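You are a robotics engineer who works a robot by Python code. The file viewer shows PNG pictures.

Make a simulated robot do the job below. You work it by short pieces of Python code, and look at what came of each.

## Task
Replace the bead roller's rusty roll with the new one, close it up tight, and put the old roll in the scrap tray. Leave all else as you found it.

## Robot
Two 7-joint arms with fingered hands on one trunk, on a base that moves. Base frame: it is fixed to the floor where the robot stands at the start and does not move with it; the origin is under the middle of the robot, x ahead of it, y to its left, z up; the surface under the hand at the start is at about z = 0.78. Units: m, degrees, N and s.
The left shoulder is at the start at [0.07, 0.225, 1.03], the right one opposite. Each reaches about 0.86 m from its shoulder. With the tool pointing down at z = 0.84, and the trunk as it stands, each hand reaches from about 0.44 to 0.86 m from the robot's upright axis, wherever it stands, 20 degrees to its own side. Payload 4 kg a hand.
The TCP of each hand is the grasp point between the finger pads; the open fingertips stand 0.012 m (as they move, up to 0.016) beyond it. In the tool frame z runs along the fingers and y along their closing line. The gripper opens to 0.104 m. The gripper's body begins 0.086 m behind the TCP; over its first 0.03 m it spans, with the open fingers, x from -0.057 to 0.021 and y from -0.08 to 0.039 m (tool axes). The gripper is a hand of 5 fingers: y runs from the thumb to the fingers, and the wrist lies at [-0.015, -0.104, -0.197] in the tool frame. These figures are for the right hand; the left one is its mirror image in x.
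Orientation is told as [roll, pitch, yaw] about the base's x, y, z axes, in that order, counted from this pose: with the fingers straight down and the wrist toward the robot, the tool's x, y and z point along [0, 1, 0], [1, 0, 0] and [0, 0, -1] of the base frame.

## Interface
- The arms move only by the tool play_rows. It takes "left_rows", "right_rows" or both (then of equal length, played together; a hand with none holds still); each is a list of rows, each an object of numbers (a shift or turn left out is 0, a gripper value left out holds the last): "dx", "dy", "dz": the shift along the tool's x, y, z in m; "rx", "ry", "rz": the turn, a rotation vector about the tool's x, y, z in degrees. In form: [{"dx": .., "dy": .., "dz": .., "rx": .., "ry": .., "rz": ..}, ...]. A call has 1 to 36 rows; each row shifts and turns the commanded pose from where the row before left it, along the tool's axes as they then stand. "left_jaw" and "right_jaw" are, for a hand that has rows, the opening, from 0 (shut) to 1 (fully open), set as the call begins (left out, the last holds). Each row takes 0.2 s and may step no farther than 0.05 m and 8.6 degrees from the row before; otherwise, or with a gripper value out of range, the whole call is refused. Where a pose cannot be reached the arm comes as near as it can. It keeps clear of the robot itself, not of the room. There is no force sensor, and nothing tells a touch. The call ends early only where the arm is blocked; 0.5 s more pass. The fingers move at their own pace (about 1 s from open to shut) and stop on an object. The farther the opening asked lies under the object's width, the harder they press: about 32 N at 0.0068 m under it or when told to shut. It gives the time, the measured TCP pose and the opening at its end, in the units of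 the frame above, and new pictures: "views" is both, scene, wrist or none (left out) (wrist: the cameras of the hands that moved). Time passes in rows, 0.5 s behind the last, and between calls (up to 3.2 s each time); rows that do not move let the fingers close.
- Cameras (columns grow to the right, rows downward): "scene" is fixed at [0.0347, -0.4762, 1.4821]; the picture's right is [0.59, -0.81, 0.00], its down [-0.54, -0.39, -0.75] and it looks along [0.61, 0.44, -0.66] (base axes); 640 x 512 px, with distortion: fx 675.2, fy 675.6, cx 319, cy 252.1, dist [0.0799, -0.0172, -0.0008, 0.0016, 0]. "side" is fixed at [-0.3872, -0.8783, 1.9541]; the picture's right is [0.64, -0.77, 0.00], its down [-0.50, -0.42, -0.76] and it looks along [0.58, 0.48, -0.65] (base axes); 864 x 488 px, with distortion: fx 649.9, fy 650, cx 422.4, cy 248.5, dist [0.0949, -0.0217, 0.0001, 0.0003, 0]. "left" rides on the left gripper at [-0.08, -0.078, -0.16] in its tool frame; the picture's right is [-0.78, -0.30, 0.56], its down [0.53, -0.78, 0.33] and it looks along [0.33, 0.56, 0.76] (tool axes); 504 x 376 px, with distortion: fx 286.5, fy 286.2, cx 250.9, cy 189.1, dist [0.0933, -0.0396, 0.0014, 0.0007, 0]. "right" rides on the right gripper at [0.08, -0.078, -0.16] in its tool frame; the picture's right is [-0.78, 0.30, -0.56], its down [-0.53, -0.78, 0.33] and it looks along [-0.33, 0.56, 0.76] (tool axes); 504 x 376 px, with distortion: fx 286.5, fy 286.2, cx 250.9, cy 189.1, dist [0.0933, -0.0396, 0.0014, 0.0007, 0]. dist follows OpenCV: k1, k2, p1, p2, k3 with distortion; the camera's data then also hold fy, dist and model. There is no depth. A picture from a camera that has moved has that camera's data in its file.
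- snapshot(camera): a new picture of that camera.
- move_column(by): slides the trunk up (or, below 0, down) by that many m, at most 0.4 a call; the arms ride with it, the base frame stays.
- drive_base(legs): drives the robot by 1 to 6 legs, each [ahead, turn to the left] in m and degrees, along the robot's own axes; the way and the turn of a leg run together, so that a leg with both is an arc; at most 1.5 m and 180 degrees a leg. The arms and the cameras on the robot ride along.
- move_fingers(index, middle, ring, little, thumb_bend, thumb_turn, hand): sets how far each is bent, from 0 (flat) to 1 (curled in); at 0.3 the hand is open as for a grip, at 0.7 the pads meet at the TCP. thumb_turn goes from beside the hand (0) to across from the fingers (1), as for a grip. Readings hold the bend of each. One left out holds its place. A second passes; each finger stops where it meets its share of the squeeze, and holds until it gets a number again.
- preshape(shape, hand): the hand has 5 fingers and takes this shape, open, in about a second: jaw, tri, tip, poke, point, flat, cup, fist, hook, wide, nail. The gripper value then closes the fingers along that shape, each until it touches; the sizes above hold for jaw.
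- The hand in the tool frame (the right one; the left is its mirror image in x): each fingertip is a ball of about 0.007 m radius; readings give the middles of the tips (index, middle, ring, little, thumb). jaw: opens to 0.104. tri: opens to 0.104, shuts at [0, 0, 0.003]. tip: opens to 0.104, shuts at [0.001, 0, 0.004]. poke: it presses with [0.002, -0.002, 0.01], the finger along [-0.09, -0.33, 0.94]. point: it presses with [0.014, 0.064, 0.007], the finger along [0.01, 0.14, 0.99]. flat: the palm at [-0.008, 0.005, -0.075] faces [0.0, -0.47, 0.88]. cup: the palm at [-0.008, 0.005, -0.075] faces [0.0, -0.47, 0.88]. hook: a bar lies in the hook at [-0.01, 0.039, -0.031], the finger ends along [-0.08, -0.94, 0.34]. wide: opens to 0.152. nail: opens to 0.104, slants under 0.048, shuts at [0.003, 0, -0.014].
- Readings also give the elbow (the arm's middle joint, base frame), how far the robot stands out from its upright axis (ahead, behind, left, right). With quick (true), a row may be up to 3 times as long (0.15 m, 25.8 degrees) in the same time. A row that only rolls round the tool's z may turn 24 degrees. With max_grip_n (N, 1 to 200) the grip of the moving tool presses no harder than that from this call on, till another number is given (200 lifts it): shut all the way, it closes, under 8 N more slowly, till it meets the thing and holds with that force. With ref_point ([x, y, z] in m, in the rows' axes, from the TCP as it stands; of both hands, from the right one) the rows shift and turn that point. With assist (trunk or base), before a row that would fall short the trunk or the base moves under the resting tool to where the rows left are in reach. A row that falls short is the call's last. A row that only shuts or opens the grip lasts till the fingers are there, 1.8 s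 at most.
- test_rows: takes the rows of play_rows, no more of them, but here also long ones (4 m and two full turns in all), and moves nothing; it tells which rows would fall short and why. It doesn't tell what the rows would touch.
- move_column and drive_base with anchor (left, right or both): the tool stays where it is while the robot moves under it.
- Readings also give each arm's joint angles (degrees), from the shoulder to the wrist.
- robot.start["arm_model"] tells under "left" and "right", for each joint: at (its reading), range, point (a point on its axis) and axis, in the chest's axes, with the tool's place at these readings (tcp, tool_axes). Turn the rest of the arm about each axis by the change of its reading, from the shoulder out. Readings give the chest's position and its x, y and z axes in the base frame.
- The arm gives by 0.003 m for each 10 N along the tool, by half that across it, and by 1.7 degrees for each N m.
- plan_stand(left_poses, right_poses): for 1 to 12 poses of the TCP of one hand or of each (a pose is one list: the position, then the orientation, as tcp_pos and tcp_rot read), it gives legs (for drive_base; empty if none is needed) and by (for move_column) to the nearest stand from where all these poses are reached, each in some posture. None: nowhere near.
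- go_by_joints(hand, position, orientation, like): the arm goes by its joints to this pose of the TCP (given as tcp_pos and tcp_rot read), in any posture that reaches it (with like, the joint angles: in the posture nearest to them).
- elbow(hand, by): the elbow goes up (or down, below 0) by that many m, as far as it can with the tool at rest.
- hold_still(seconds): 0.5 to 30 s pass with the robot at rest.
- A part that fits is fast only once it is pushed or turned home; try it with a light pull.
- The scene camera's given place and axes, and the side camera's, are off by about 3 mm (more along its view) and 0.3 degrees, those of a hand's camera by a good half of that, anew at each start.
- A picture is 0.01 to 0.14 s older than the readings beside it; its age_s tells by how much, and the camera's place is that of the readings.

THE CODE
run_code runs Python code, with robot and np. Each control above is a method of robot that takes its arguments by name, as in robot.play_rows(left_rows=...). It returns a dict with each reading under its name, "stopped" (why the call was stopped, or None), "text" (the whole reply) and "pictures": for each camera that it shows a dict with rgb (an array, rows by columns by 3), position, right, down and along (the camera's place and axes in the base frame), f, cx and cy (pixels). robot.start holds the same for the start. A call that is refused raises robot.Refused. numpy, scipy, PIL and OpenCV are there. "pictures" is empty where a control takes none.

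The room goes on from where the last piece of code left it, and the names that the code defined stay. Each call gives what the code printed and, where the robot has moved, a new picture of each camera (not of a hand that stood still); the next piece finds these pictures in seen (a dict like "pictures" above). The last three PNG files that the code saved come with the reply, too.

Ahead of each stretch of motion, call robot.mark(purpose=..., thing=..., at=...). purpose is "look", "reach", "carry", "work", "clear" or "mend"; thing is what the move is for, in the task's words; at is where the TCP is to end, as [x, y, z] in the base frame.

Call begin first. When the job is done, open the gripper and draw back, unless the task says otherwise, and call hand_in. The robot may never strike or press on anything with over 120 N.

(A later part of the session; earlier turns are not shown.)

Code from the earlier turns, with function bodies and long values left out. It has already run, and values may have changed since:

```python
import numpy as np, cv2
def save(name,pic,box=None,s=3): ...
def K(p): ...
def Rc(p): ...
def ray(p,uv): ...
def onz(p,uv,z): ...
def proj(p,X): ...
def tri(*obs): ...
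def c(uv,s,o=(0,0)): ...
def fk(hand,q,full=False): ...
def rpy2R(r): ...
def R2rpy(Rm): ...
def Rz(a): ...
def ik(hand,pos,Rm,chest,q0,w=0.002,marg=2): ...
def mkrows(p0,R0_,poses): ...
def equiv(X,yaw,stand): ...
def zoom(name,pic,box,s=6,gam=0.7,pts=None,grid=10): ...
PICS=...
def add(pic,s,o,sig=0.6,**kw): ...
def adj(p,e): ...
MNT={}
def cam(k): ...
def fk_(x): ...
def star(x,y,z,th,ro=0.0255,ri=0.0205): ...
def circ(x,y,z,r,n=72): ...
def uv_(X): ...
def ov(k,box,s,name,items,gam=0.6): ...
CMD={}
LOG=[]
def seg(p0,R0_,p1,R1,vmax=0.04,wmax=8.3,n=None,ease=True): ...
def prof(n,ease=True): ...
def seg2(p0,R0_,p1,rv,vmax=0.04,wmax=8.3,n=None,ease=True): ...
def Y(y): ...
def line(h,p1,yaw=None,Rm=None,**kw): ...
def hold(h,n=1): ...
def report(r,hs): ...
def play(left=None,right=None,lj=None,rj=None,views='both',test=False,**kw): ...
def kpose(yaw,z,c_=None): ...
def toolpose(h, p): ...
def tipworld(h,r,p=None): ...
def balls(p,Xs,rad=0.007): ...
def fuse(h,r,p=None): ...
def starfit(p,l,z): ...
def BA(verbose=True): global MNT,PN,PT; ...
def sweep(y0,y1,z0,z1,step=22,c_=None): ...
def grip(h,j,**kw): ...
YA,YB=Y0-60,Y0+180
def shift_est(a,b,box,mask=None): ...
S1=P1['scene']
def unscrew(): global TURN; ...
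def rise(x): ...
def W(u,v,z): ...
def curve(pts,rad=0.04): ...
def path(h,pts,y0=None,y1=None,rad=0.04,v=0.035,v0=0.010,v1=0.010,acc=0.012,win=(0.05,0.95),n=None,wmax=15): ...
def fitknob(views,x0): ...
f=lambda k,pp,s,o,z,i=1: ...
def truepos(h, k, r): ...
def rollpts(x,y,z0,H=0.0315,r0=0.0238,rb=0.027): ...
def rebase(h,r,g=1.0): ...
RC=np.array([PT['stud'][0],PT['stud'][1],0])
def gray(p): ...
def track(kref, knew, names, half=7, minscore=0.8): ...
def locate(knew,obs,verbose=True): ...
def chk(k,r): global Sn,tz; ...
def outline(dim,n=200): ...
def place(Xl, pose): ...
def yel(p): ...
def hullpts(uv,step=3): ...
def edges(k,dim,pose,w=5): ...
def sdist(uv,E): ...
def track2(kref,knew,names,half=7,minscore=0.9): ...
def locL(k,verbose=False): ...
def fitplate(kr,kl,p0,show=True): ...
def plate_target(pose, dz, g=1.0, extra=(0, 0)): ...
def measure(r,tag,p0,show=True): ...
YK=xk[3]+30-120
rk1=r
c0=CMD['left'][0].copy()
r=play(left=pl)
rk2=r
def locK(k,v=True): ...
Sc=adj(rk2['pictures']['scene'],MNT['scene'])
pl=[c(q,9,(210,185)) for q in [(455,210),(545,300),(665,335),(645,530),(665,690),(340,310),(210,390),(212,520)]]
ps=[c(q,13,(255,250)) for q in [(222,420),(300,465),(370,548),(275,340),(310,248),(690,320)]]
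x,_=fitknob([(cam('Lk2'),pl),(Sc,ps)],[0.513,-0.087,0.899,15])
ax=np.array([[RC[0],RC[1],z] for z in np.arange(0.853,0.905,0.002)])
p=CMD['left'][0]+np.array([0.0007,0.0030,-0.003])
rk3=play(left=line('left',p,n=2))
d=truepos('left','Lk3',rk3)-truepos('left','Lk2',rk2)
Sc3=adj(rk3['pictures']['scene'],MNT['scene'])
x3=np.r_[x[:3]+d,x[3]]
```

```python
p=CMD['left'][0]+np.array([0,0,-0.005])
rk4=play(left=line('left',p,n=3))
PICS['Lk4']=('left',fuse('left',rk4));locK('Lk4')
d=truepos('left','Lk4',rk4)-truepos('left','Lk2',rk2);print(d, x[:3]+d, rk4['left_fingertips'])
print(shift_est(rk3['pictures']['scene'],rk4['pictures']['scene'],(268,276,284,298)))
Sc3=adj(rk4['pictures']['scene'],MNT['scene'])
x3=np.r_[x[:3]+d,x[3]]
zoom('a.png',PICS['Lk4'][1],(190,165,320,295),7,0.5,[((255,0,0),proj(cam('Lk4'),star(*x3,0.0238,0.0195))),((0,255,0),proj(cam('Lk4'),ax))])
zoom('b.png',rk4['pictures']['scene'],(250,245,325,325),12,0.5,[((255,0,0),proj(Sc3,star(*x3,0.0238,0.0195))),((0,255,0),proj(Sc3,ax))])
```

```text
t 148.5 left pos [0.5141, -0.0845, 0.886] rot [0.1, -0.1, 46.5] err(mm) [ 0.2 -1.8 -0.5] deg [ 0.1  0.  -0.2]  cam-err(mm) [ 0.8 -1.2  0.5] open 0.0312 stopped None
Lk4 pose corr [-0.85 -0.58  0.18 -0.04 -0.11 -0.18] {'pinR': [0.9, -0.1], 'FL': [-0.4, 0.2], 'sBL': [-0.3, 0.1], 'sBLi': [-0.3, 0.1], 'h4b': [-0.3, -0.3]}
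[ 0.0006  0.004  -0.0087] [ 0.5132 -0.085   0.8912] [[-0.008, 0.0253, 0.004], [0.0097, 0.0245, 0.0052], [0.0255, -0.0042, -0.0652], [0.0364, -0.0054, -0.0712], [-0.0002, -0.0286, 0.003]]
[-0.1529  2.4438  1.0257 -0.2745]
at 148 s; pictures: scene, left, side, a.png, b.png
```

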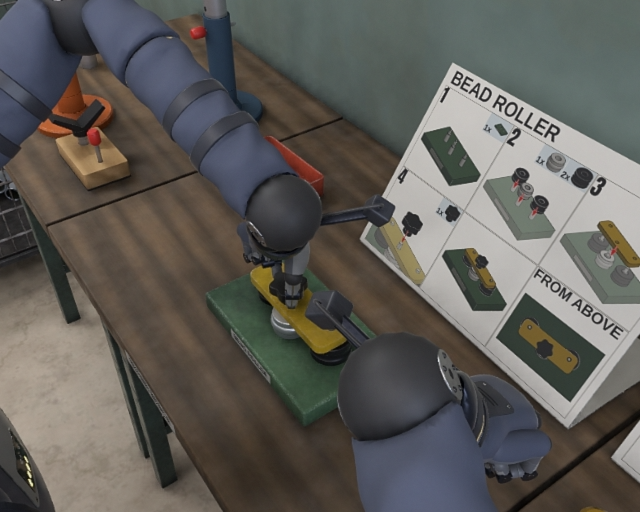

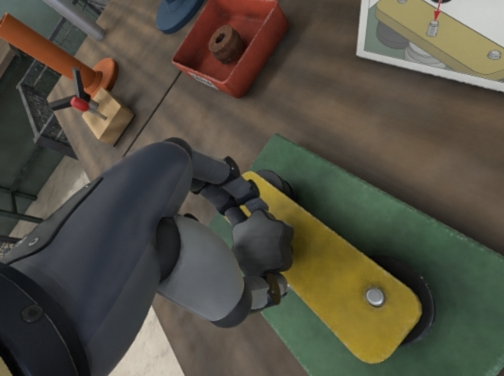

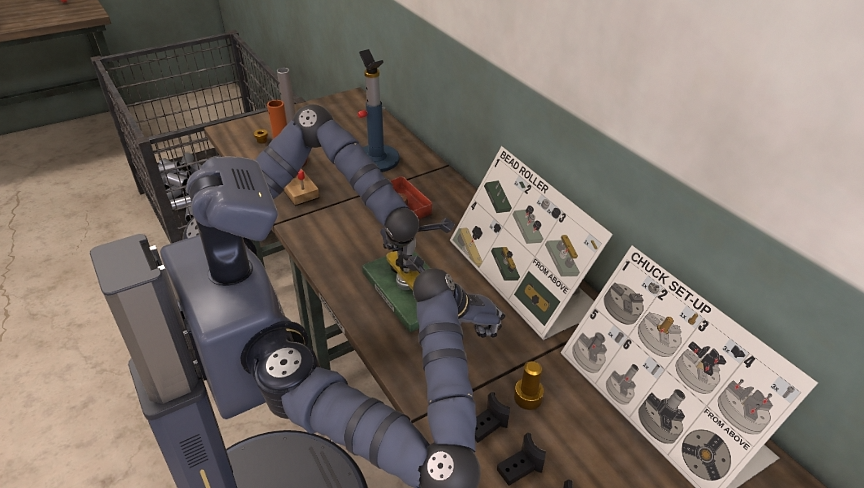

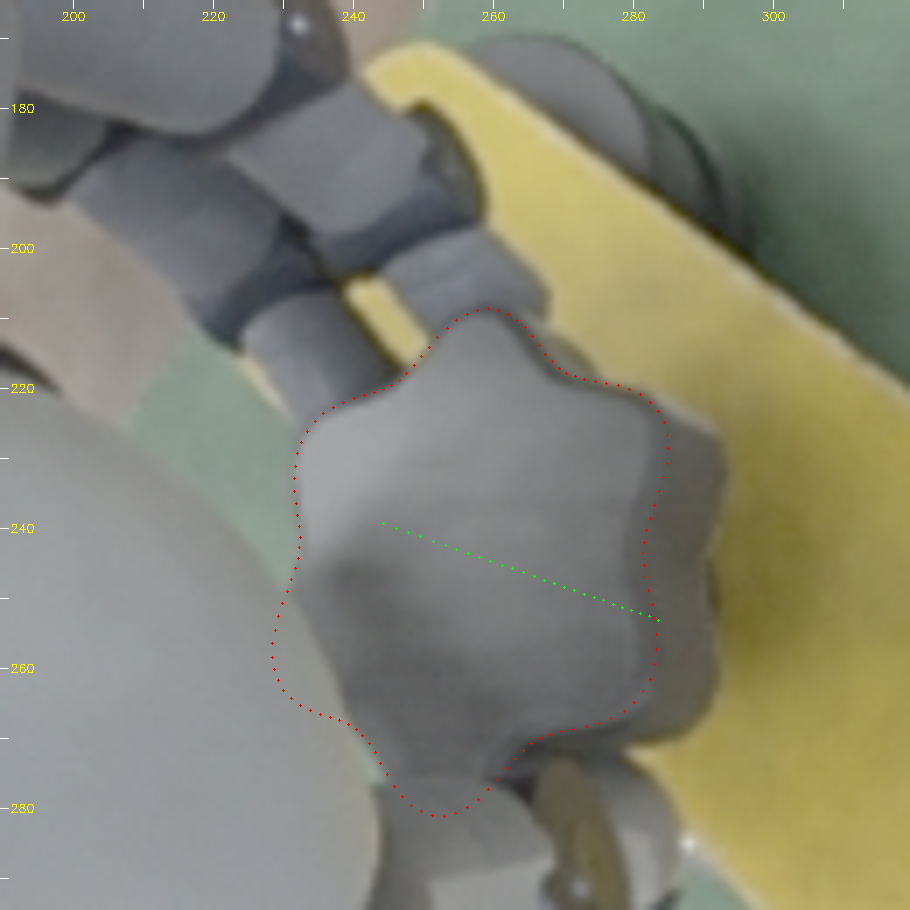

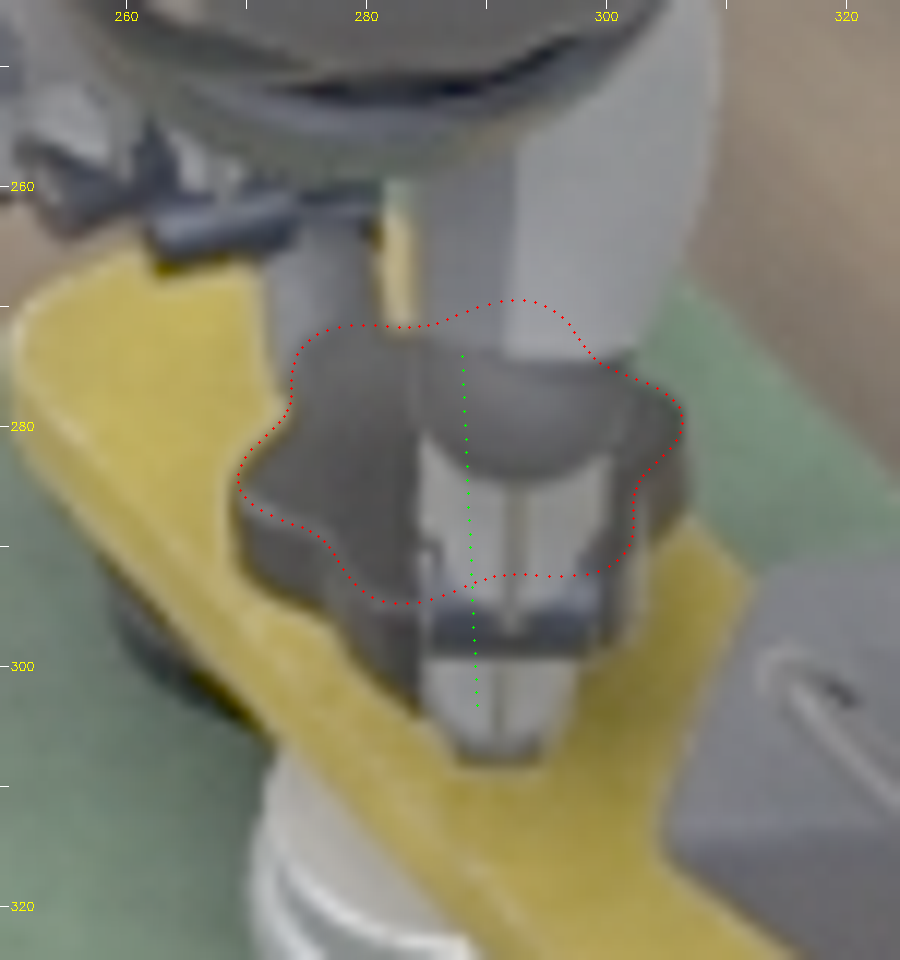

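```python
for r,cm in LOG:
    if 'left_tcp_pos' in r and abs(r['left_tcp_pos'][0]-0.514)<0.01 and abs(r['left_tcp_pos'][1]+0.086)<0.01 and r['left_tcp_pos'][2]>0.87:
        print(r['time'],np.round(cm['left'][0],4),r['left_tcp_pos'],((np.array(r['left_tcp_pos'])-cm['left'][0])*1000).round(1),r['left_tcp_rot'],r['left_opening'],[t[1] for t in r['left_fingertips']])
```

```text
5.9 [ 0.5145 -0.0863  0.912 ] [0.5143, -0.0857, 0.9124] [-0.2  0.6  0.4] [0.0, 0.0, -133.3] 0.0657 [0.0407, 0.0414, -0.0066, -0.0091, -0.0417]
6.8 [ 0.513  -0.0864  0.8785] [0.5132, -0.0847, 0.8764] [ 0.2  1.7 -2.1] [-0.1, 0.1, -133.1] 0.0657 [0.0407, 0.0414, -0.0066, -0.0091, -0.0417]
7.7 [ 0.5142 -0.0868  0.8785] [0.5137, -0.0862, 0.879] [-0.5  0.6  0.5] [0.0, 0.1, -133.1] 0.0487 [0.0295, 0.0313, -0.0066, -0.0091, -0.031]
9.2 [ 0.5142 -0.0868  0.8785] [0.514, -0.0862, 0.8789] [-0.2  0.6  0.4] [-0.3, -0.1, -93.1] 0.0336 [0.0259, 0.0263, -0.0062, -0.0076, -0.0274]
11.3 [ 0.5142 -0.0868  0.8785] [0.5128, -0.0854, 0.8806] [-1.4  1.4  2.1] [-0.2, -0.3, 46.8] 0.033 [0.0245, 0.0263, -0.0037, -0.0049, -0.0271]
12.8 [ 0.5142 -0.0868  0.8785] [0.5133, -0.0853, 0.8787] [-0.9  1.5  0.2] [0.2, -0.3, 47.0] 0.069 [0.0409, 0.0407, -0.0084, -0.0089, -0.0416]
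15.9 [ 0.5142 -0.0868  0.8802] [0.5125, -0.0867, 0.88] [-1.7  0.1 -0.2] [0.4, -0.2, 166.7] 0.069 [0.0409, 0.0407, -0.007, -0.0089, -0.0416]
17.6 [ 0.5142 -0.0868  0.8802] [0.5136, -0.0865, 0.8794] [-0.6  0.3 -0.8] [0.2, -0.2, 166.8] 0.0388 [0.0256, 0.0268, -0.0071, -0.0085, -0.027]
20.8 [ 0.5142 -0.0868  0.8838] [0.5129, -0.0845, 0.8815] [-1.3  2.3 -2.3] [-0.3, 0.0, 46.7] 0.0308 [0.0246, 0.0258, -0.0041, -0.0053, -0.0263]
22.3 [ 0.5142 -0.0868  0.8838] [0.5126, -0.0868, 0.8848] [-1.6  0.   1. ] [-0.1, 0.1, 46.7] 0.0672 [0.0412, 0.0416, -0.0073, -0.0067, -0.0421]
25.4 [ 0.5142 -0.0868  0.8809] [0.5131, -0.087, 0.8807] [-1.1 -0.2 -0.2] [0.5, -0.3, 166.7] 0.0672 [0.0412, 0.0416, -0.0065, -0.0082, -0.0421]
27.3 [ 0.5142 -0.0868  0.8809] [0.513, -0.0869, 0.8805] [-1.2 -0.1 -0.4] [0.2, 0.0, 166.8] 0.0355 [0.0268, 0.0265, -0.0071, -0.0069, -0.0259]
30.4 [ 0.5142 -0.0868  0.8851] [0.5136, -0.0856, 0.8838] [-0.6  1.2 -1.3] [-0.1, -0.5, 46.6] 0.0328 [0.0246, 0.0272, -0.0037, -0.0068, -0.0267]
31.9 [ 0.5142 -0.0868  0.8851] [0.5132, -0.0858, 0.8833] [-1.   1.  -1.8] [0.0, 0.0, 46.6] 0.0681 [0.0403, 0.0411, -0.0075, -0.0062, -0.0423]
35.2 [ 0.5142 -0.0868  0.8822] [0.5138, -0.0875, 0.881] [-0.4 -0.7 -1.2] [-0.1, -0.1, 166.5] 0.0681 [0.0403, 0.0411, -0.0075, -0.0083, -0.0423]
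37.1 [ 0.5142 -0.0868  0.8822] [0.5136, -0.0875, 0.8813] [-0.6 -0.7 -0.9] [-0.2, -0.1, 166.7] 0.0344 [0.0263, 0.0265, -0.0078, -0.0069, -0.0271]
40.2 [ 0.5142 -0.0868  0.8863] [0.5138, -0.0862, 0.8819] [-0.4  0.6 -4.4] [0.1, -0.4, 46.8] 0.0324 [0.0248, 0.0256, -0.0049, -0.0063, -0.0267]
41.7 [ 0.5142 -0.0868  0.8863] [0.5138, -0.0859, 0.8848] [-0.4  0.9 -1.5] [0.1, -0.2, 46.7] 0.0653 [0.0409, 0.0409, -0.0069, -0.0075, -0.0421]
44.8 [ 0.5142 -0.0868  0.8835] [0.5142, -0.087, 0.8825] [ 0.  -0.2 -1. ] [0.2, -0.1, 166.8] 0.0653 [0.0409, 0.0409, -0.0065, -0.0079, -0.0421]
46.3 [ 0.5142 -0.0868  0.8835] [0.5147, -0.0864, 0.8822] [ 0.5  0.4 -1.3] [0.0, 0.0, 166.8] 0.0408 [0.0268, 0.0278, -0.0074, -0.0081, -0.0265]
49.5 [ 0.5142 -0.0868  0.8876] [0.5133, -0.0866, 0.8846] [-0.9  0.2 -3. ] [0.1, 0.2, 46.5] 0.0336 [0.0259, 0.0272, -0.0037, -0.0048, -0.0272]
51.0 [ 0.5142 -0.0868  0.8876] [0.5138, -0.0852, 0.8867] [-0.4  1.6 -0.9] [0.0, 0.0, 46.6] 0.0678 [0.0409, 0.0405, -0.0063, -0.0077, -0.042]
54.1 [ 0.5142 -0.0868  0.8844] [0.5132, -0.0875, 0.8831] [-1.  -0.7 -1.3] [0.3, -0.4, 166.5] 0.0677 [0.0409, 0.0405, -0.0071, -0.0082, -0.042]
56.0 [ 0.5142 -0.0868  0.8844] [0.5131, -0.0878, 0.8826] [-1.1 -1.  -1.8] [0.0, -0.1, 166.6] 0.0332 [0.0248, 0.0254, -0.0066, -0.0082, -0.0266]
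59.2 [ 0.5142 -0.0868  0.8884] [0.511, -0.0846, 0.885] [-3.2  2.2 -3.4] [0.4, 0.0, 46.3] 0.0314 [0.0247, 0.0244, -0.0036, -0.0058, -0.0266]
60.7 [ 0.5142 -0.0868  0.8884] [0.5151, -0.0857, 0.8859] [ 0.9  1.1 -2.5] [0.2, 0.0, 46.4] 0.0678 [0.0408, 0.0416, -0.0057, -0.008, -0.0421]
64.0 [ 0.5142 -0.0868  0.8856] [0.5148, -0.0864, 0.8824] [ 0.6  0.4 -3.2] [0.1, -0.2, 166.6] 0.0678 [0.0408, 0.0416, -0.0069, -0.008, -0.0421]
65.8 [ 0.5142 -0.0868  0.8856] [0.5148, -0.0867, 0.8821] [ 0.6  0.1 -3.5] [0.0, -0.2, 166.6] 0.0351 [0.0269, 0.0277, -0.007, -0.0085, -0.0256]
69.0 [ 0.5142 -0.0868  0.8896] [0.5137, -0.0853, 0.8854] [-0.5  1.5 -4.2] [-0.1, -0.1, 46.8] 0.0337 [0.0265, 0.0277, -0.0046, -0.0047, -0.0256]
70.0 [ 0.5142 -0.0863  0.9026] [0.5145, -0.0857, 0.9015] [ 0.3  0.6 -1.1] [0.1, -0.1, 46.7] 0.0333 [0.0265, 0.027, -0.0046, -0.0047, -0.0256]
93.0 [ 0.5137 -0.0859  0.885 ] [0.5154, -0.0883, 0.8848] [ 1.7 -2.4 -0.2] [0.2, 0.2, -19.0] 0.0746 [0.0448, 0.0437, -0.0074, -0.0084, -0.0451]
98.9 [ 0.5128 -0.0863  0.9035] [0.5104, -0.0863, 0.9064] [-2.4  0.   2.9] [0.2, 0.3, -19.0] 0.0367 [0.0282, 0.0287, -0.0045, -0.005, -0.0292]
113.9 [ 0.5132 -0.0857  0.894 ] [0.5116, -0.0872, 0.8946] [-1.6 -1.5  0.6] [0.1, 0.0, -18.8] 0.0355 [0.0268, 0.0284, -0.0042, -0.0064, -0.0302]
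146.6 [ 0.5132 -0.0857  0.8945] [0.5132, -0.0873, 0.8959] [ 0.  -1.6  1.4] [0.0, -0.1, 46.6] 0.0317 [0.0253, 0.0243, -0.0049, -0.0054, -0.0286]
147.5 [ 0.5139 -0.0827  0.8915] [0.5143, -0.085, 0.8926] [ 0.4 -2.3  1.1] [0.1, -0.1, 46.5] 0.0312 [0.0253, 0.0245, -0.0042, -0.0054, -0.0286]
148.5 [ 0.5139 -0.0827  0.8865] [0.5141, -0.0845, 0.886] [ 0.2 -1.8 -0.5] [0.1, -0.1, 46.5] 0.0312 [0.0253, 0.0245, -0.0042, -0.0054, -0.0286]
at 148 s; pictures: none, as the robot has not moved
```

```python
robot.mark(purpose='work',thing='screw the knob down tight',at=[0.5135,-0.0862,0.8785])
KOFF=np.array([0,-0.0018,0.]);KC2=np.array([0.5129,-0.0843,0])
p0=kpose(YB,0.8830,KC2)
poses=line('left',p0[0],n=2)+sweep(YB,YA,0.8830,0.8812,step=20.5,c_=KC2)
try:
    rs1=play(left=poses)
except robot.Refused as e:
    print('refused',e); rs1=None
if rs1:
    print(rs1['left_fingertips'])
    zoom('a.png',rs1['pictures']['left'],(190,165,320,295),7,0.5)
    zoom('b.png',rs1['pictures']['scene'],(250,245,325,325),12,0.5)
```

```text
t 152.0 left pos [0.5115, -0.0864, 0.8847] rot [0.0, -0.1, 166.7] err(mm) [ 0.4 -2.5  3.5] deg [ 0.   0.1 -0. ]  cam-err(mm) [-1.4 -1.8  4. ] open 0.0305 stopped None
[[-0.009, 0.0236, 0.0042], [0.0092, 0.0244, 0.0033], [0.0255, -0.0042, -0.0652], [0.0364, -0.0054, -0.0712], [-0.0002, -0.0286, 0.003]]
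at 152 s; pictures: scene, left, side, a.png, b.png
```

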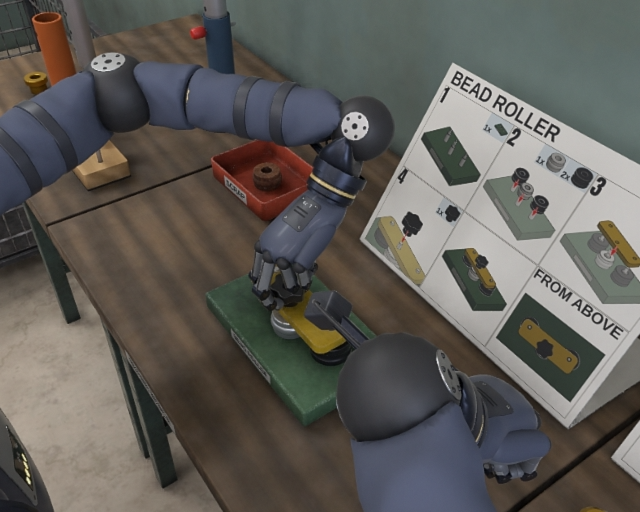

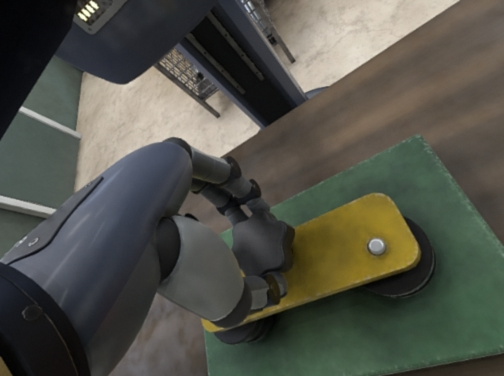

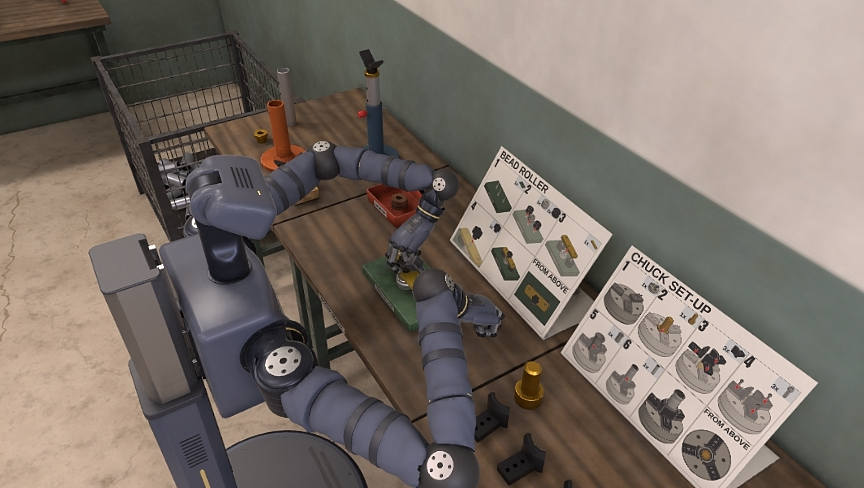

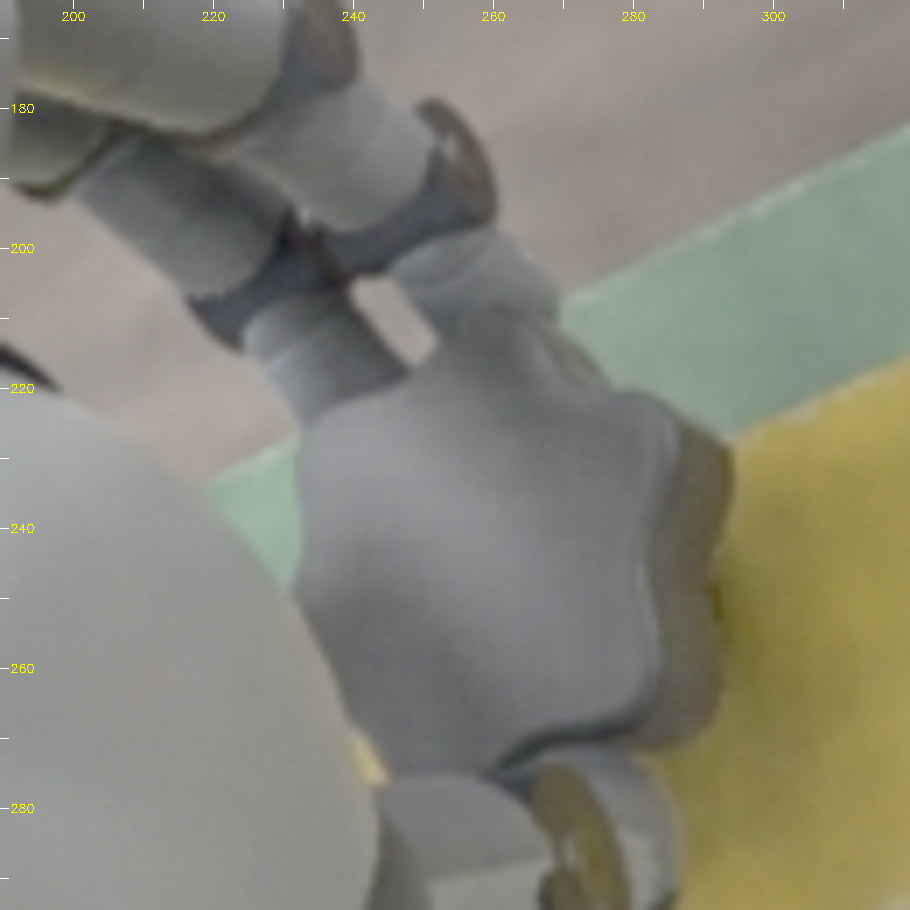

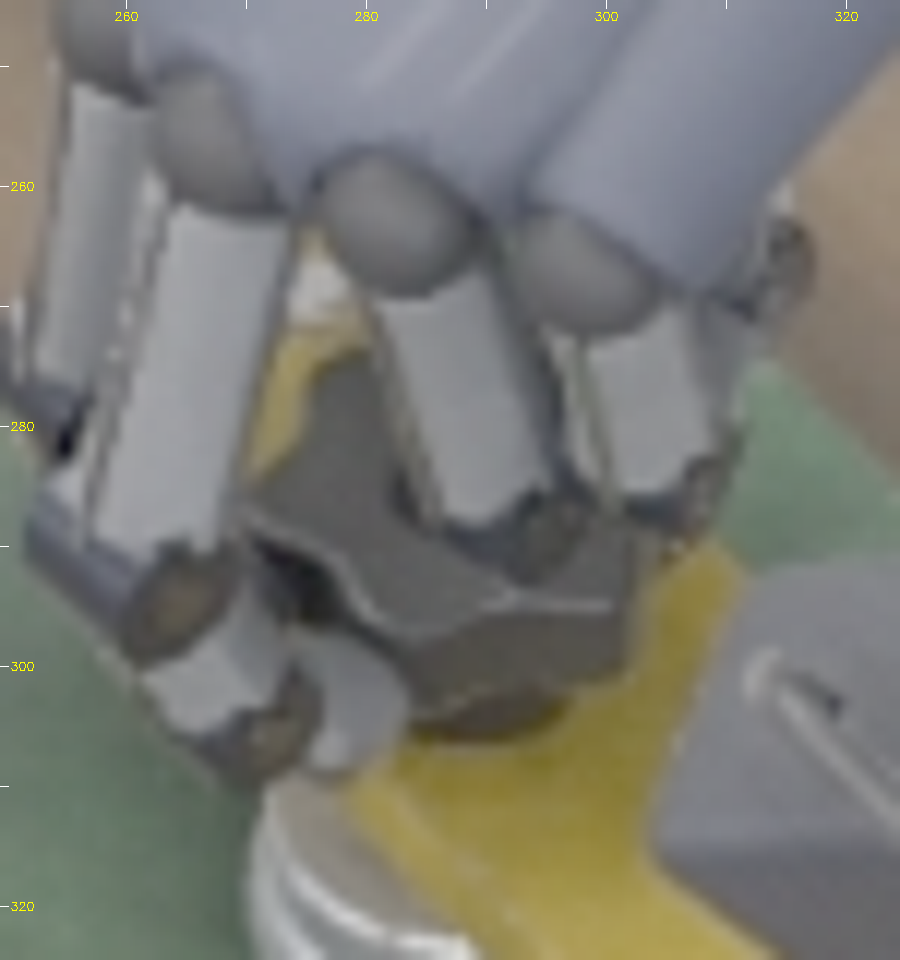

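```python
KOFF=np.zeros(3);KC2=np.array([0.5133,-0.0846,0])
r=grip('left',0.65,views='none')
r=play(left=sweep(YA,YB,0.8825,0.8845,step=20.5,c_=KC2))
SS=[r]
print(shift_est(S1,r['pictures']['scene'],(266,284,277,298)))
zoom('a.png',r['pictures']['left'],(190,165,320,295),7,0.5)
zoom('b.png',r['pictures']['scene'],(250,245,325,325),12,0.5)
```

```text
t 153.5 left pos [0.512, -0.0862, 0.8824] rot [0.0, -0.2, 166.7] err(mm) [ 0.9 -2.3  1.2] deg [ 0.   0.2 -0. ]  open 0.0694 stopped None
Traceback (most recent call last):
  File "code76", line 3, in <module>
    r=play(left=sweep(YA,YB,0.8825,0.8845,step=20.5,c_=KC2))
  File "code13", line 46, in play
    r=robot.play_rows(views=views,**a,**kw)
Refused: row 1 steps farther than a row can; nothing moved
at 153 s; pictures: scene, left, side
```

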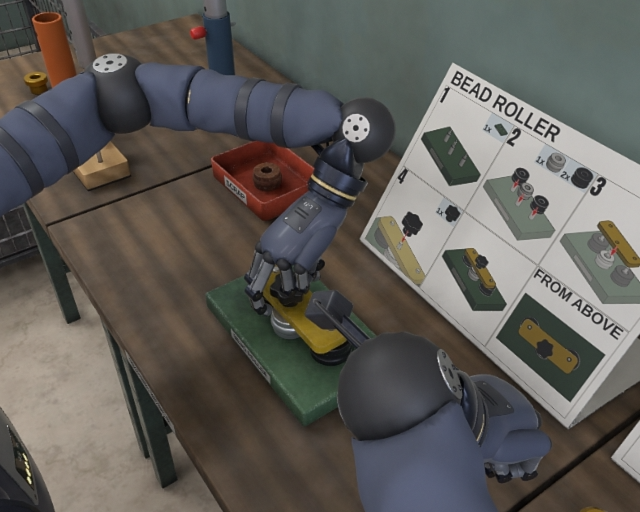

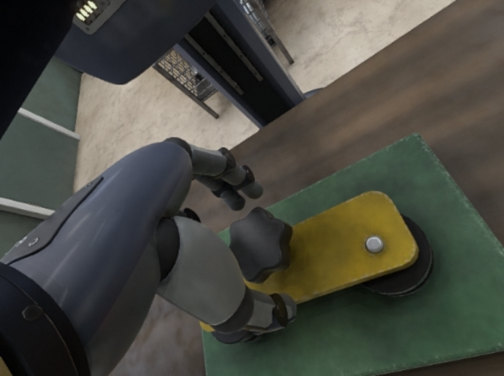

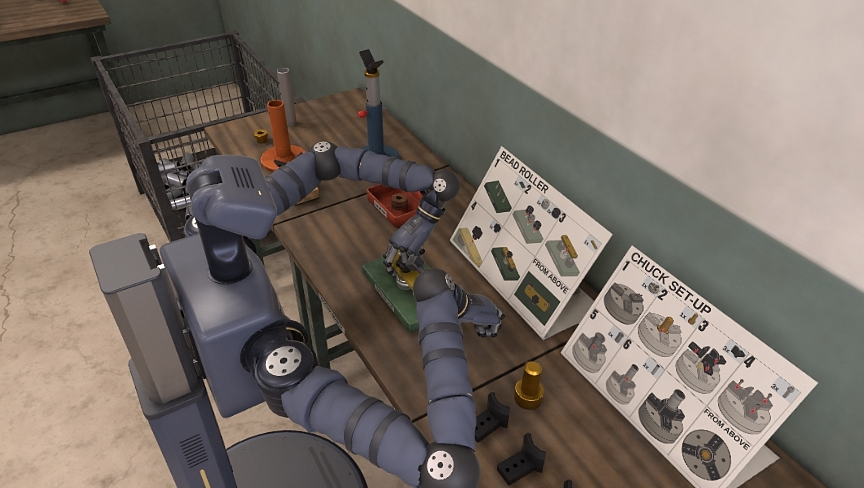

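```python
def turn(y0,y1,p1,step=20.5):
    p0=CMD['left'][0].copy();p1=np.array(p1,float);n=1
    while np.diff(np.r_[0,prof(n)]).max()*abs(y1-y0)>step:n+=1
    return [(p0+(p1-p0)*t,Y(y0+(y1-y0)*t)) for t in prof(n)]
r=play(left=turn(YA,YB,[KC2[0],KC2[1],0.8845]))
SS=[r]
print(shift_est(S1,r['pictures']['scene'],(266,284,277,298)))
zoom('a.png',r['pictures']['left'],(190,165,320,295),7,0.5)
zoom('b.png',r['pictures']['scene'],(250,245,325,325),12,0.5)
```

```text
t 156.7 left pos [0.5134, -0.0837, 0.8868] rot [-0.4, -0.1, 46.7] err(mm) [0.1 0.9 2.3] deg [-0.2 -0.4 -0. ]  cam-err(mm) [-0.4 -0.5  2.7] open 0.0695 stopped None
[-0.0628 -2.7389  0.6634 15.5891]
at 157 s; pictures: scene, left, side, a.png, b.png
```

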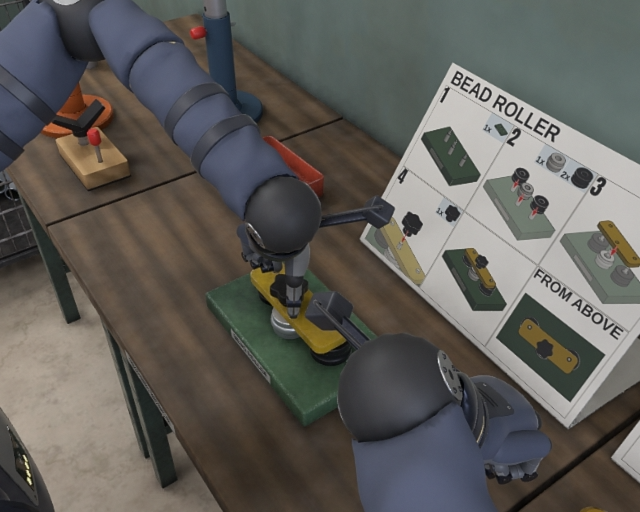

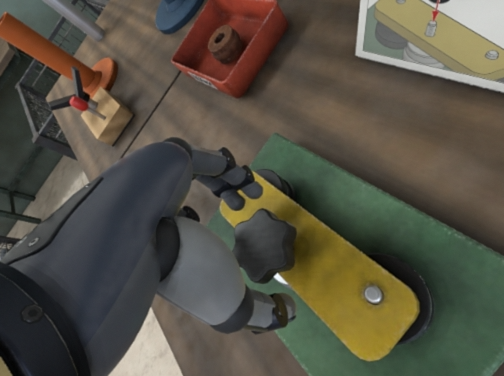

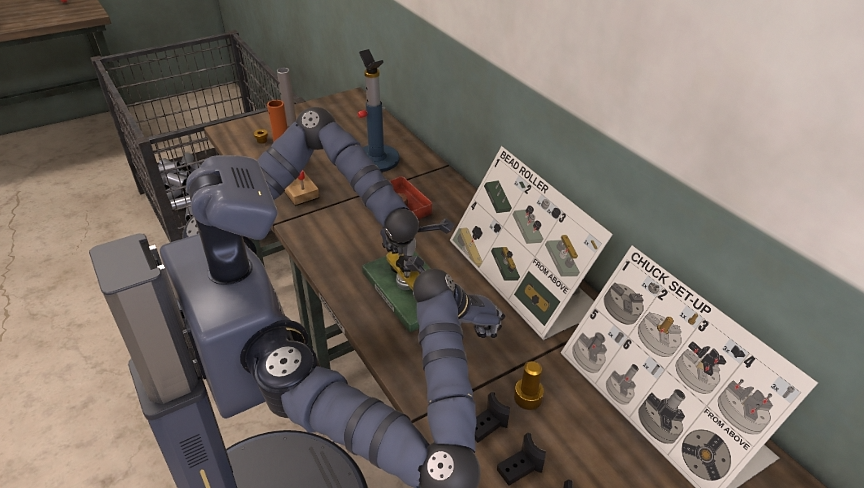

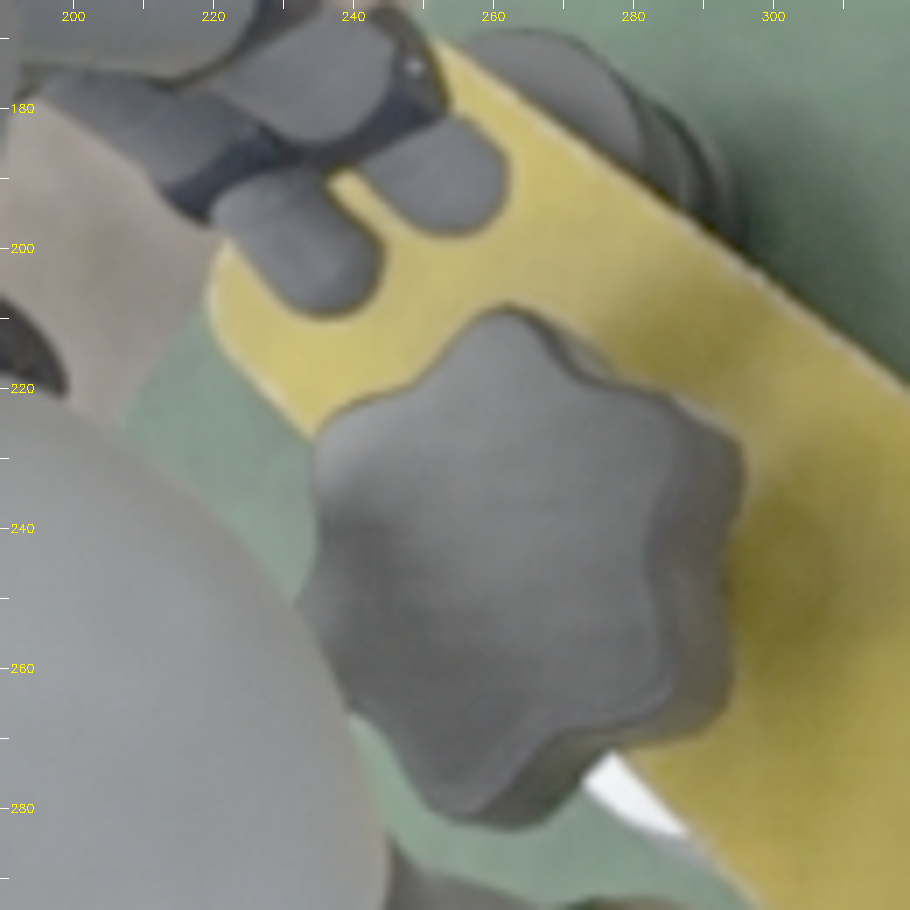

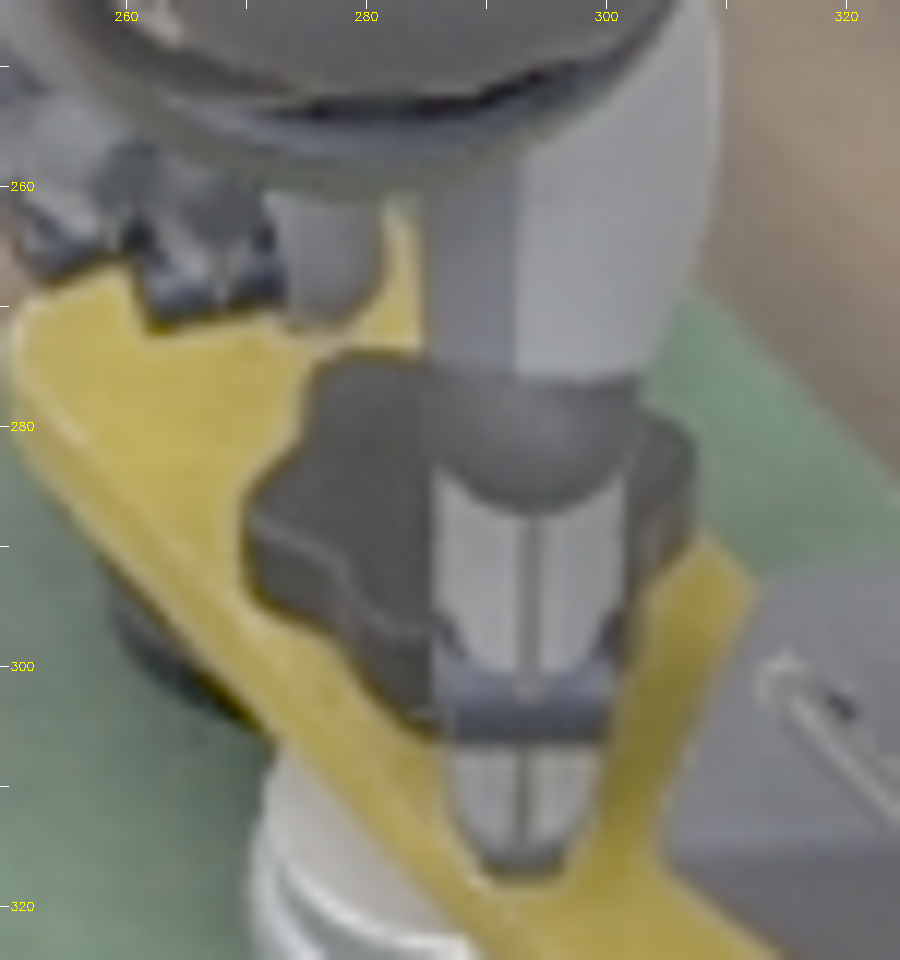

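```python
KC2=np.array([0.5135,-0.0856,0])
def stroke(zend,zgrip,back=True):
    r=play(left=hold('left',2),lj=0.0,views='none')
    r=play(left=turn(YB,YA,[KC2[0],KC2[1],zend]));print(r['left_fingertips']);re=r
    return re
def windback(zgrip):
    r=grip('left',0.65,views='none')
    r=play(left=turn(YA,YB,[KC2[0],KC2[1],zgrip]));SS.append(r)
    print('vs first',shift_est(SS[0]['pictures']['scene'],r['pictures']['scene'],(266,276,281,300)),'vs tight',shift_est(S1,r['pictures']['scene'],(266,284,277,298)))
    zoom('a.png',r['pictures']['left'],(190,165,320,295),7,0.5)
    zoom('b.png',r['pictures']['scene'],(250,245,325,325),12,0.5)
    return r
re=stroke(0.8800,0)
r=windback(0.8815)
for rr,cm in LOG:
    if rr['time']<70 and 'scene' in rr['pictures'] and abs(rr.get('left_tcp_rot',[0,0,0])[2]-46.7)<1: print(rr['time'],shift_est(S1,rr['pictures']['scene'],(266,284,277,298))[:2],shift_est(SS[0]['pictures']['scene'],rr['pictures']['scene'],(266,276,281,300))[:2])
```

```text
t 159.0 left pos [0.5138, -0.0842, 0.8874] rot [-0.2, 0.0, 46.6] err(mm) [0.5 0.4 2.9] deg [-0.1 -0.1 -0.1]  open 0.0318 stopped None
t 162.2 left pos [0.5137, -0.0851, 0.8856] rot [0.5, 0.0, 166.4] err(mm) [0.2 0.5 5.6] deg [-0.5  0.1 -0.3]  cam-err(mm) [-1.1  0.2  4.7] open 0.0321 stopped None
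[[-0.0087, 0.0248, 0.0034], [0.0097, 0.0255, 0.0043], [0.025, -0.0038, -0.0655], [0.037, -0.0054, -0.0698], [0.003, -0.0273, 0.003]]
t 163.8 left pos [0.5146, -0.0866, 0.8808] rot [0.1, -0.1, 166.6] err(mm) [ 1.1 -1.   0.8] deg [-0.1  0.1 -0.1]  open 0.0678 stopped None
t 166.9 left pos [0.5147, -0.0874, 0.8828] rot [0.1, -0.1, 46.8] err(mm) [ 1.2 -1.8  1.3] deg [0.1 0.  0.1]  cam-err(mm) [ 2.4 -1.5  0.8] open 0.0671 stopped None
vs first [ 0.0668  0.1935  0.9948 -0.0619] vs tight [-0.0423 -2.5989  0.6732 14.8865]
11.3 [ 0.0054 -1.364 ] [0.0323 1.3274]
20.8 [-0.0261 -1.9825] [0.0473 0.7842]
30.4 [-0.082  -2.8289] [0.0872 0.0273]
40.2 [-0.1489 -3.3178] [-0.1268 -0.4845]
49.5 [-0.143  -4.0753] [-0.0362 -1.1201]
59.2 [-0.2646 -4.7083] [-0.3765 -2.0088]
69.0 [ 0.4805 -7.0991] [ 0.3445 -4.0766]
at 167 s; pictures: scene, left, side, a.png, b.png
```

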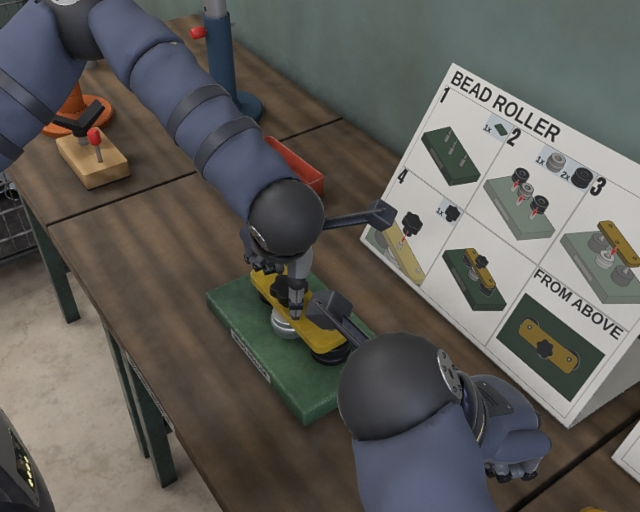

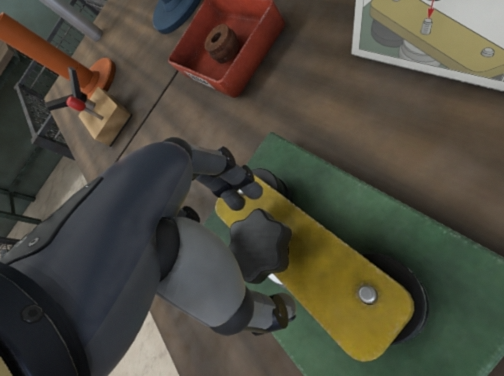

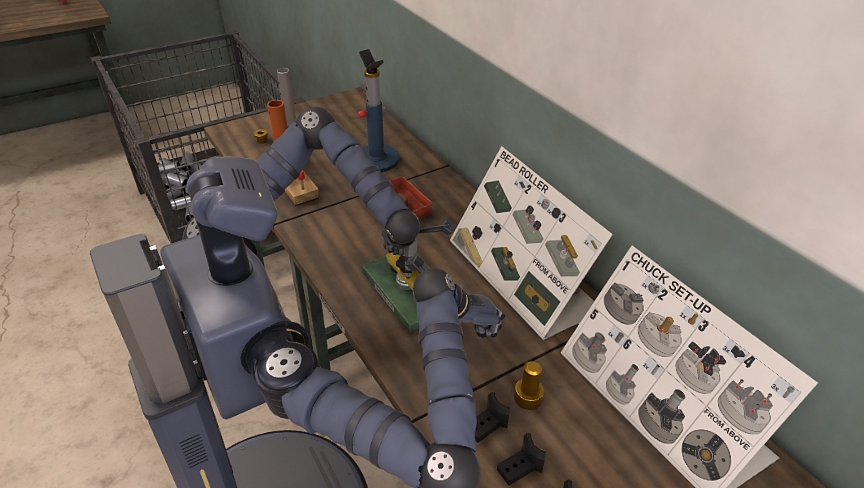

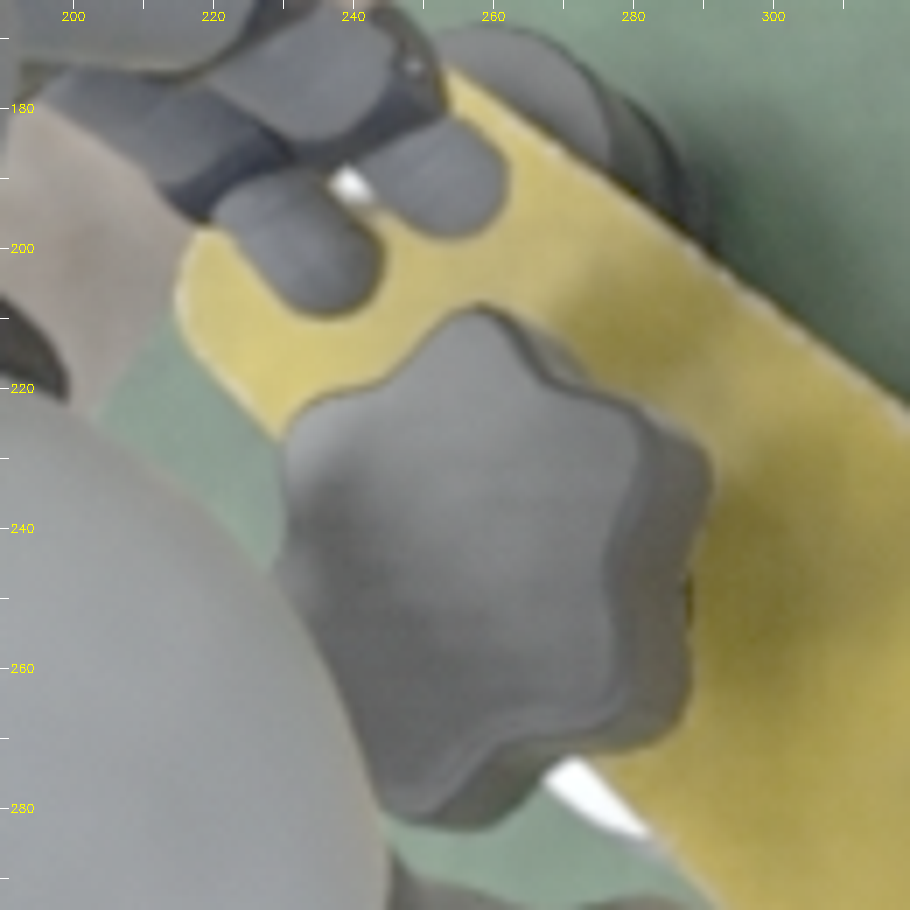

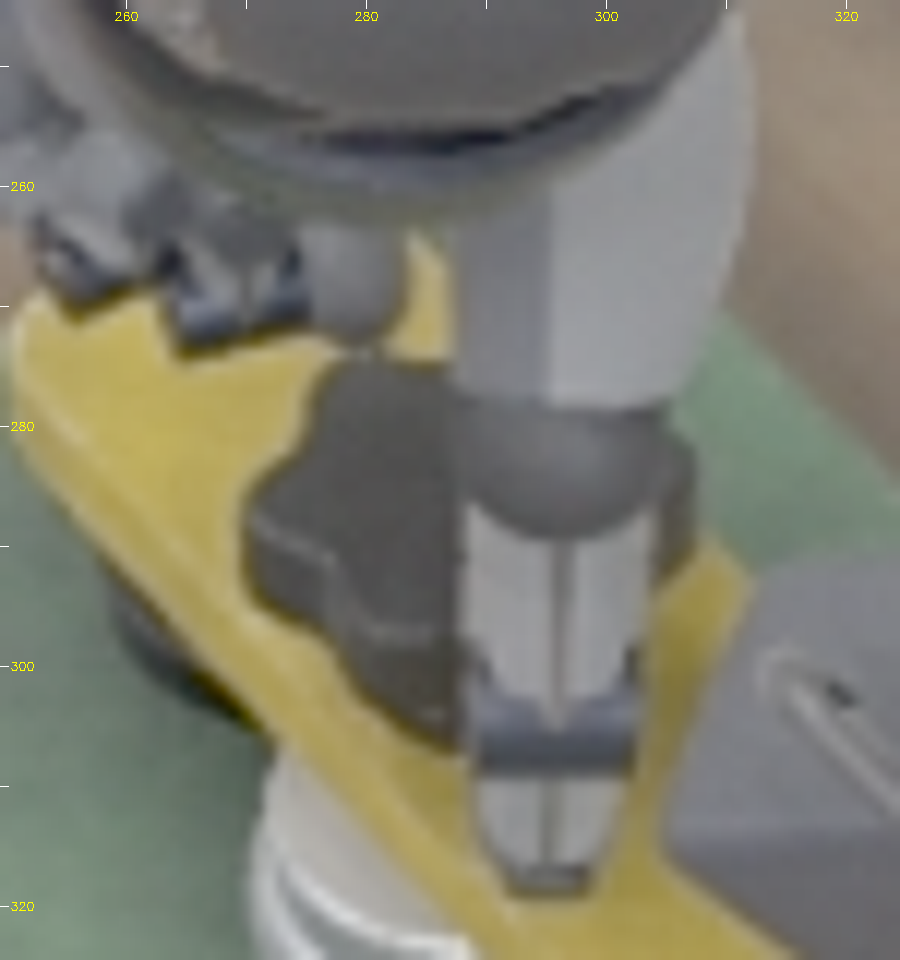

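```python
def ymap(p):
    a=p['rgb'].astype(float);return (a[...,0]+a[...,1])/2-a[...,2]
def silh(camp,xx,yy,z,th,h,box,s=8,ro=0.0238,ri=0.0195):
    m=np.zeros(((box[3]-box[1])*s,(box[2]-box[0])*s),np.uint8)
    for zz in np.linspace(z-h,z,10):
        uv=proj(camp,star(xx,yy,zz,th,ro,ri));q=((uv-np.array(box[:2])+.5)*s-.5)
        cv2.fillPoly(m,[np.round(q*16).astype(np.int32)],255,cv2.LINE_AA,4)
    m=cv2.resize(m.astype(np.float32)/255,None,fx=1/s,fy=1/s,interpolation=cv2.INTER_AREA)
    return cv2.GaussianBlur(m,(0,0),0.7)
KB=(264,270,286,306)
def fitzt(p,z0,th0=17,h=None,xy=None,show=None):
    cp=adj(p,MNT['scene']);Yv=ymap(p)[KB[1]:KB[3],KB[0]:KB[2]]
    gx,gy=np.meshgrid(np.arange(KB[0],KB[2]),np.arange(KB[1],KB[3]))
    w=((gy-270)<(gx-264)*0.95+28)&(gx<=283)&(gy>=275)
    def un(x): return (x[0]*1e-3,x[1],(x[2]*1e-3 if h is None else h),(RC[:2]+x[3]*1e-3*np.array([0.59,-0.81]) if xy is None else xy))
    def f(x):
        z,th,hh,q=un(x);m=silh(cp,q[0],q[1],z,th,hh,KB)
        A=np.stack([m,1-m,(1-m)*(gx-275)/10,(1-m)*(gy-288)/10],-1)[w];co=np.linalg.lstsq(A,Yv[w],rcond=None)[0]
        return A@co-Yv[w]
    from scipy.optimize import minimize
    x0=np.array([z0*1e3,th0,13,0.])
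    s=minimize(lambda x:np.sqrt(f(x)**2+25).mean(),x0,method='Nelder-Mead',options=dict(initial_simplex=np.r_[[x0],x0+np.diag([2,4,1.5,0.7])],xatol=0.02,fatol=1e-3,maxfev=500))
    return s.x.round(2),round(s.fun,2)
print('tight',fitzt(S1,0.882))
for rr,cm in LOG:
    if (rr['time']<70 or rr['time']>148) and 'scene' in rr['pictures'] and abs(rr.get('left_tcp_rot',[0,0,0])[2]-46.7)<1: print(rr['time'],fitzt(rr['pictures']['scene'],0.887))
```

```text
tight (array([882.32,  17.73,  10.85,  -0.46]), np.float64(6.68))
11.3 (array([887.6 ,  21.98,  14.11,  -0.82]), np.float64(8.38))
20.8 (array([888.07,  22.61,  12.93,  -0.65]), np.float64(9.23))
30.4 (array([887.56,  14.93,  13.25,  -0.2 ]), np.float64(8.56))
40.2 (array([888.59,  18.29,  12.72,  -0.41]), np.float64(8.56))
49.5 (array([888.7 ,  13.5 ,  11.79,  -0.35]), np.float64(8.25))
59.2 (array([902.17,   6.65,  26.61,   0.74]), np.float64(8.62))
69.0 (array([893.16,   9.94,  11.58,   0.49]), np.float64(8.61))
148.5 (array([890.95,  21.26,  11.02,  -1.3 ]), np.float64(7.72))
156.7 (array([887.46,  18.98,  10.96,  -0.29]), np.float64(7.28))
166.9 (array([886.56,  15.35,  11.34,  -0.19]), np.float64(7.45))
at 167 s; pictures: none, as the robot has not moved
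```

```python
KC2=np.array([0.5132,-0.0850,0])
def windback(zgrip):
    r=grip('left',0.65,views='none')
    r=play(left=turn(YA,YB,[KC2[0],KC2[1],zgrip]));SS.append(r)
    print('knob z, lobe angle',fitzt(r['pictures']['scene'],0.885,h=0.011),'base',shift_est(S1,r['pictures']['scene'],(200,285,220,305))[:2],shift_est(S1,r['pictures']['scene'],(294,402,314,426))[:2])
    return r
for zend,zg in((0.8795,0.8803),(0.8783,0.8791)):
    re=stroke(zend,0)
    if abs(re['left_tcp_rot'][2]-166.7)>0.8 or re['stopped']: print('resistance');break
    r=windback(zg)
zoom('a.png',r['pictures']['left'],(190,165,320,295),7,0.5)
zoom('b.png',r['pictures']['scene'],(250,245,325,325),12,0.5)
```

```text
t 168.6 left pos [0.5147, -0.0876, 0.8826] rot [0.1, 0.0, 46.4] err(mm) [ 1.2 -2.   1.1] deg [ 0.1  0.1 -0.3]  open 0.0349 stopped None
t 171.9 left pos [0.5131, -0.0844, 0.8808] rot [0.0, -0.3, 166.6] err(mm) [-0.1  0.6  1.3] deg [ 0.1  0.3 -0.1]  cam-err(mm) [-0.1 -0.9  2.2] open 0.0335 stopped None
[[-0.0098, 0.0261, 0.0045], [0.0074, 0.0258, 0.0041], [0.0246, -0.0045, -0.0658], [0.0369, -0.0048, -0.0698], [-0.0016, -0.0277, 0.0025]]
t 173.4 left pos [0.5143, -0.0861, 0.8798] rot [0.0, -0.2, 166.6] err(mm) [ 1.1 -1.1  0.3] deg [ 0.   0.2 -0.1]  open 0.0682 stopped None
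t 176.6 left pos [0.5139, -0.0845, 0.8809] rot [-0.3, -0.1, 46.7] err(mm) [0.7 0.5 0.6] deg [-0.1 -0.3 -0. ]  cam-err(mm) [ 1.  -1.3  1.6] open 0.0681 stopped None
knob z, lobe angle (array([885.46,  17.45,  14.02,  -0.22]), np.float64(8.73)) base [0.6484 0.0158] [0.7668 1.1451]
t 178.9 left pos [0.5137, -0.084, 0.8806] rot [-0.1, -0.1, 46.5] err(mm) [0.5 1.  0.3] deg [ 0.  -0.1 -0.2]  open 0.0335 stopped None
t 182.1 left pos [0.5123, -0.0848, 0.8789] rot [0.8, -0.1, 166.9] err(mm) [-0.9  0.2  0.6] deg [-0.8  0.3  0.2]  cam-err(mm) [-0.8 -2.1  2.1] open 0.033 stopped None
[[-0.0103, 0.0261, 0.004], [0.0079, 0.0267, 0.0039], [0.025, -0.0048, -0.065], [0.0367, -0.0068, -0.0704], [0.0013, -0.0266, 0.0037]]
t 183.6 left pos [0.5149, -0.085, 0.8793] rot [0.0, -0.1, 166.8] err(mm) [1.7 0.  1. ] deg [0.  0.1 0.1]  open 0.0671 stopped None
t 186.9 left pos [0.5154, -0.0862, 0.8802] rot [0.2, -0.3, 46.6] err(mm) [ 2.2 -1.2  1.1] deg [ 0.4 -0.1 -0.1]  cam-err(mm) [ 0.4 -0.5  1.4] open 0.0672 stopped None
knob z, lobe angle (array([884.37,  15.65,  14.82,  -0.2 ]), np.float64(8.69)) base [ 0.5867 -0.0161] [0.7047 1.1054]
at 187 s; pictures: scene, side, a.png, b.png
```

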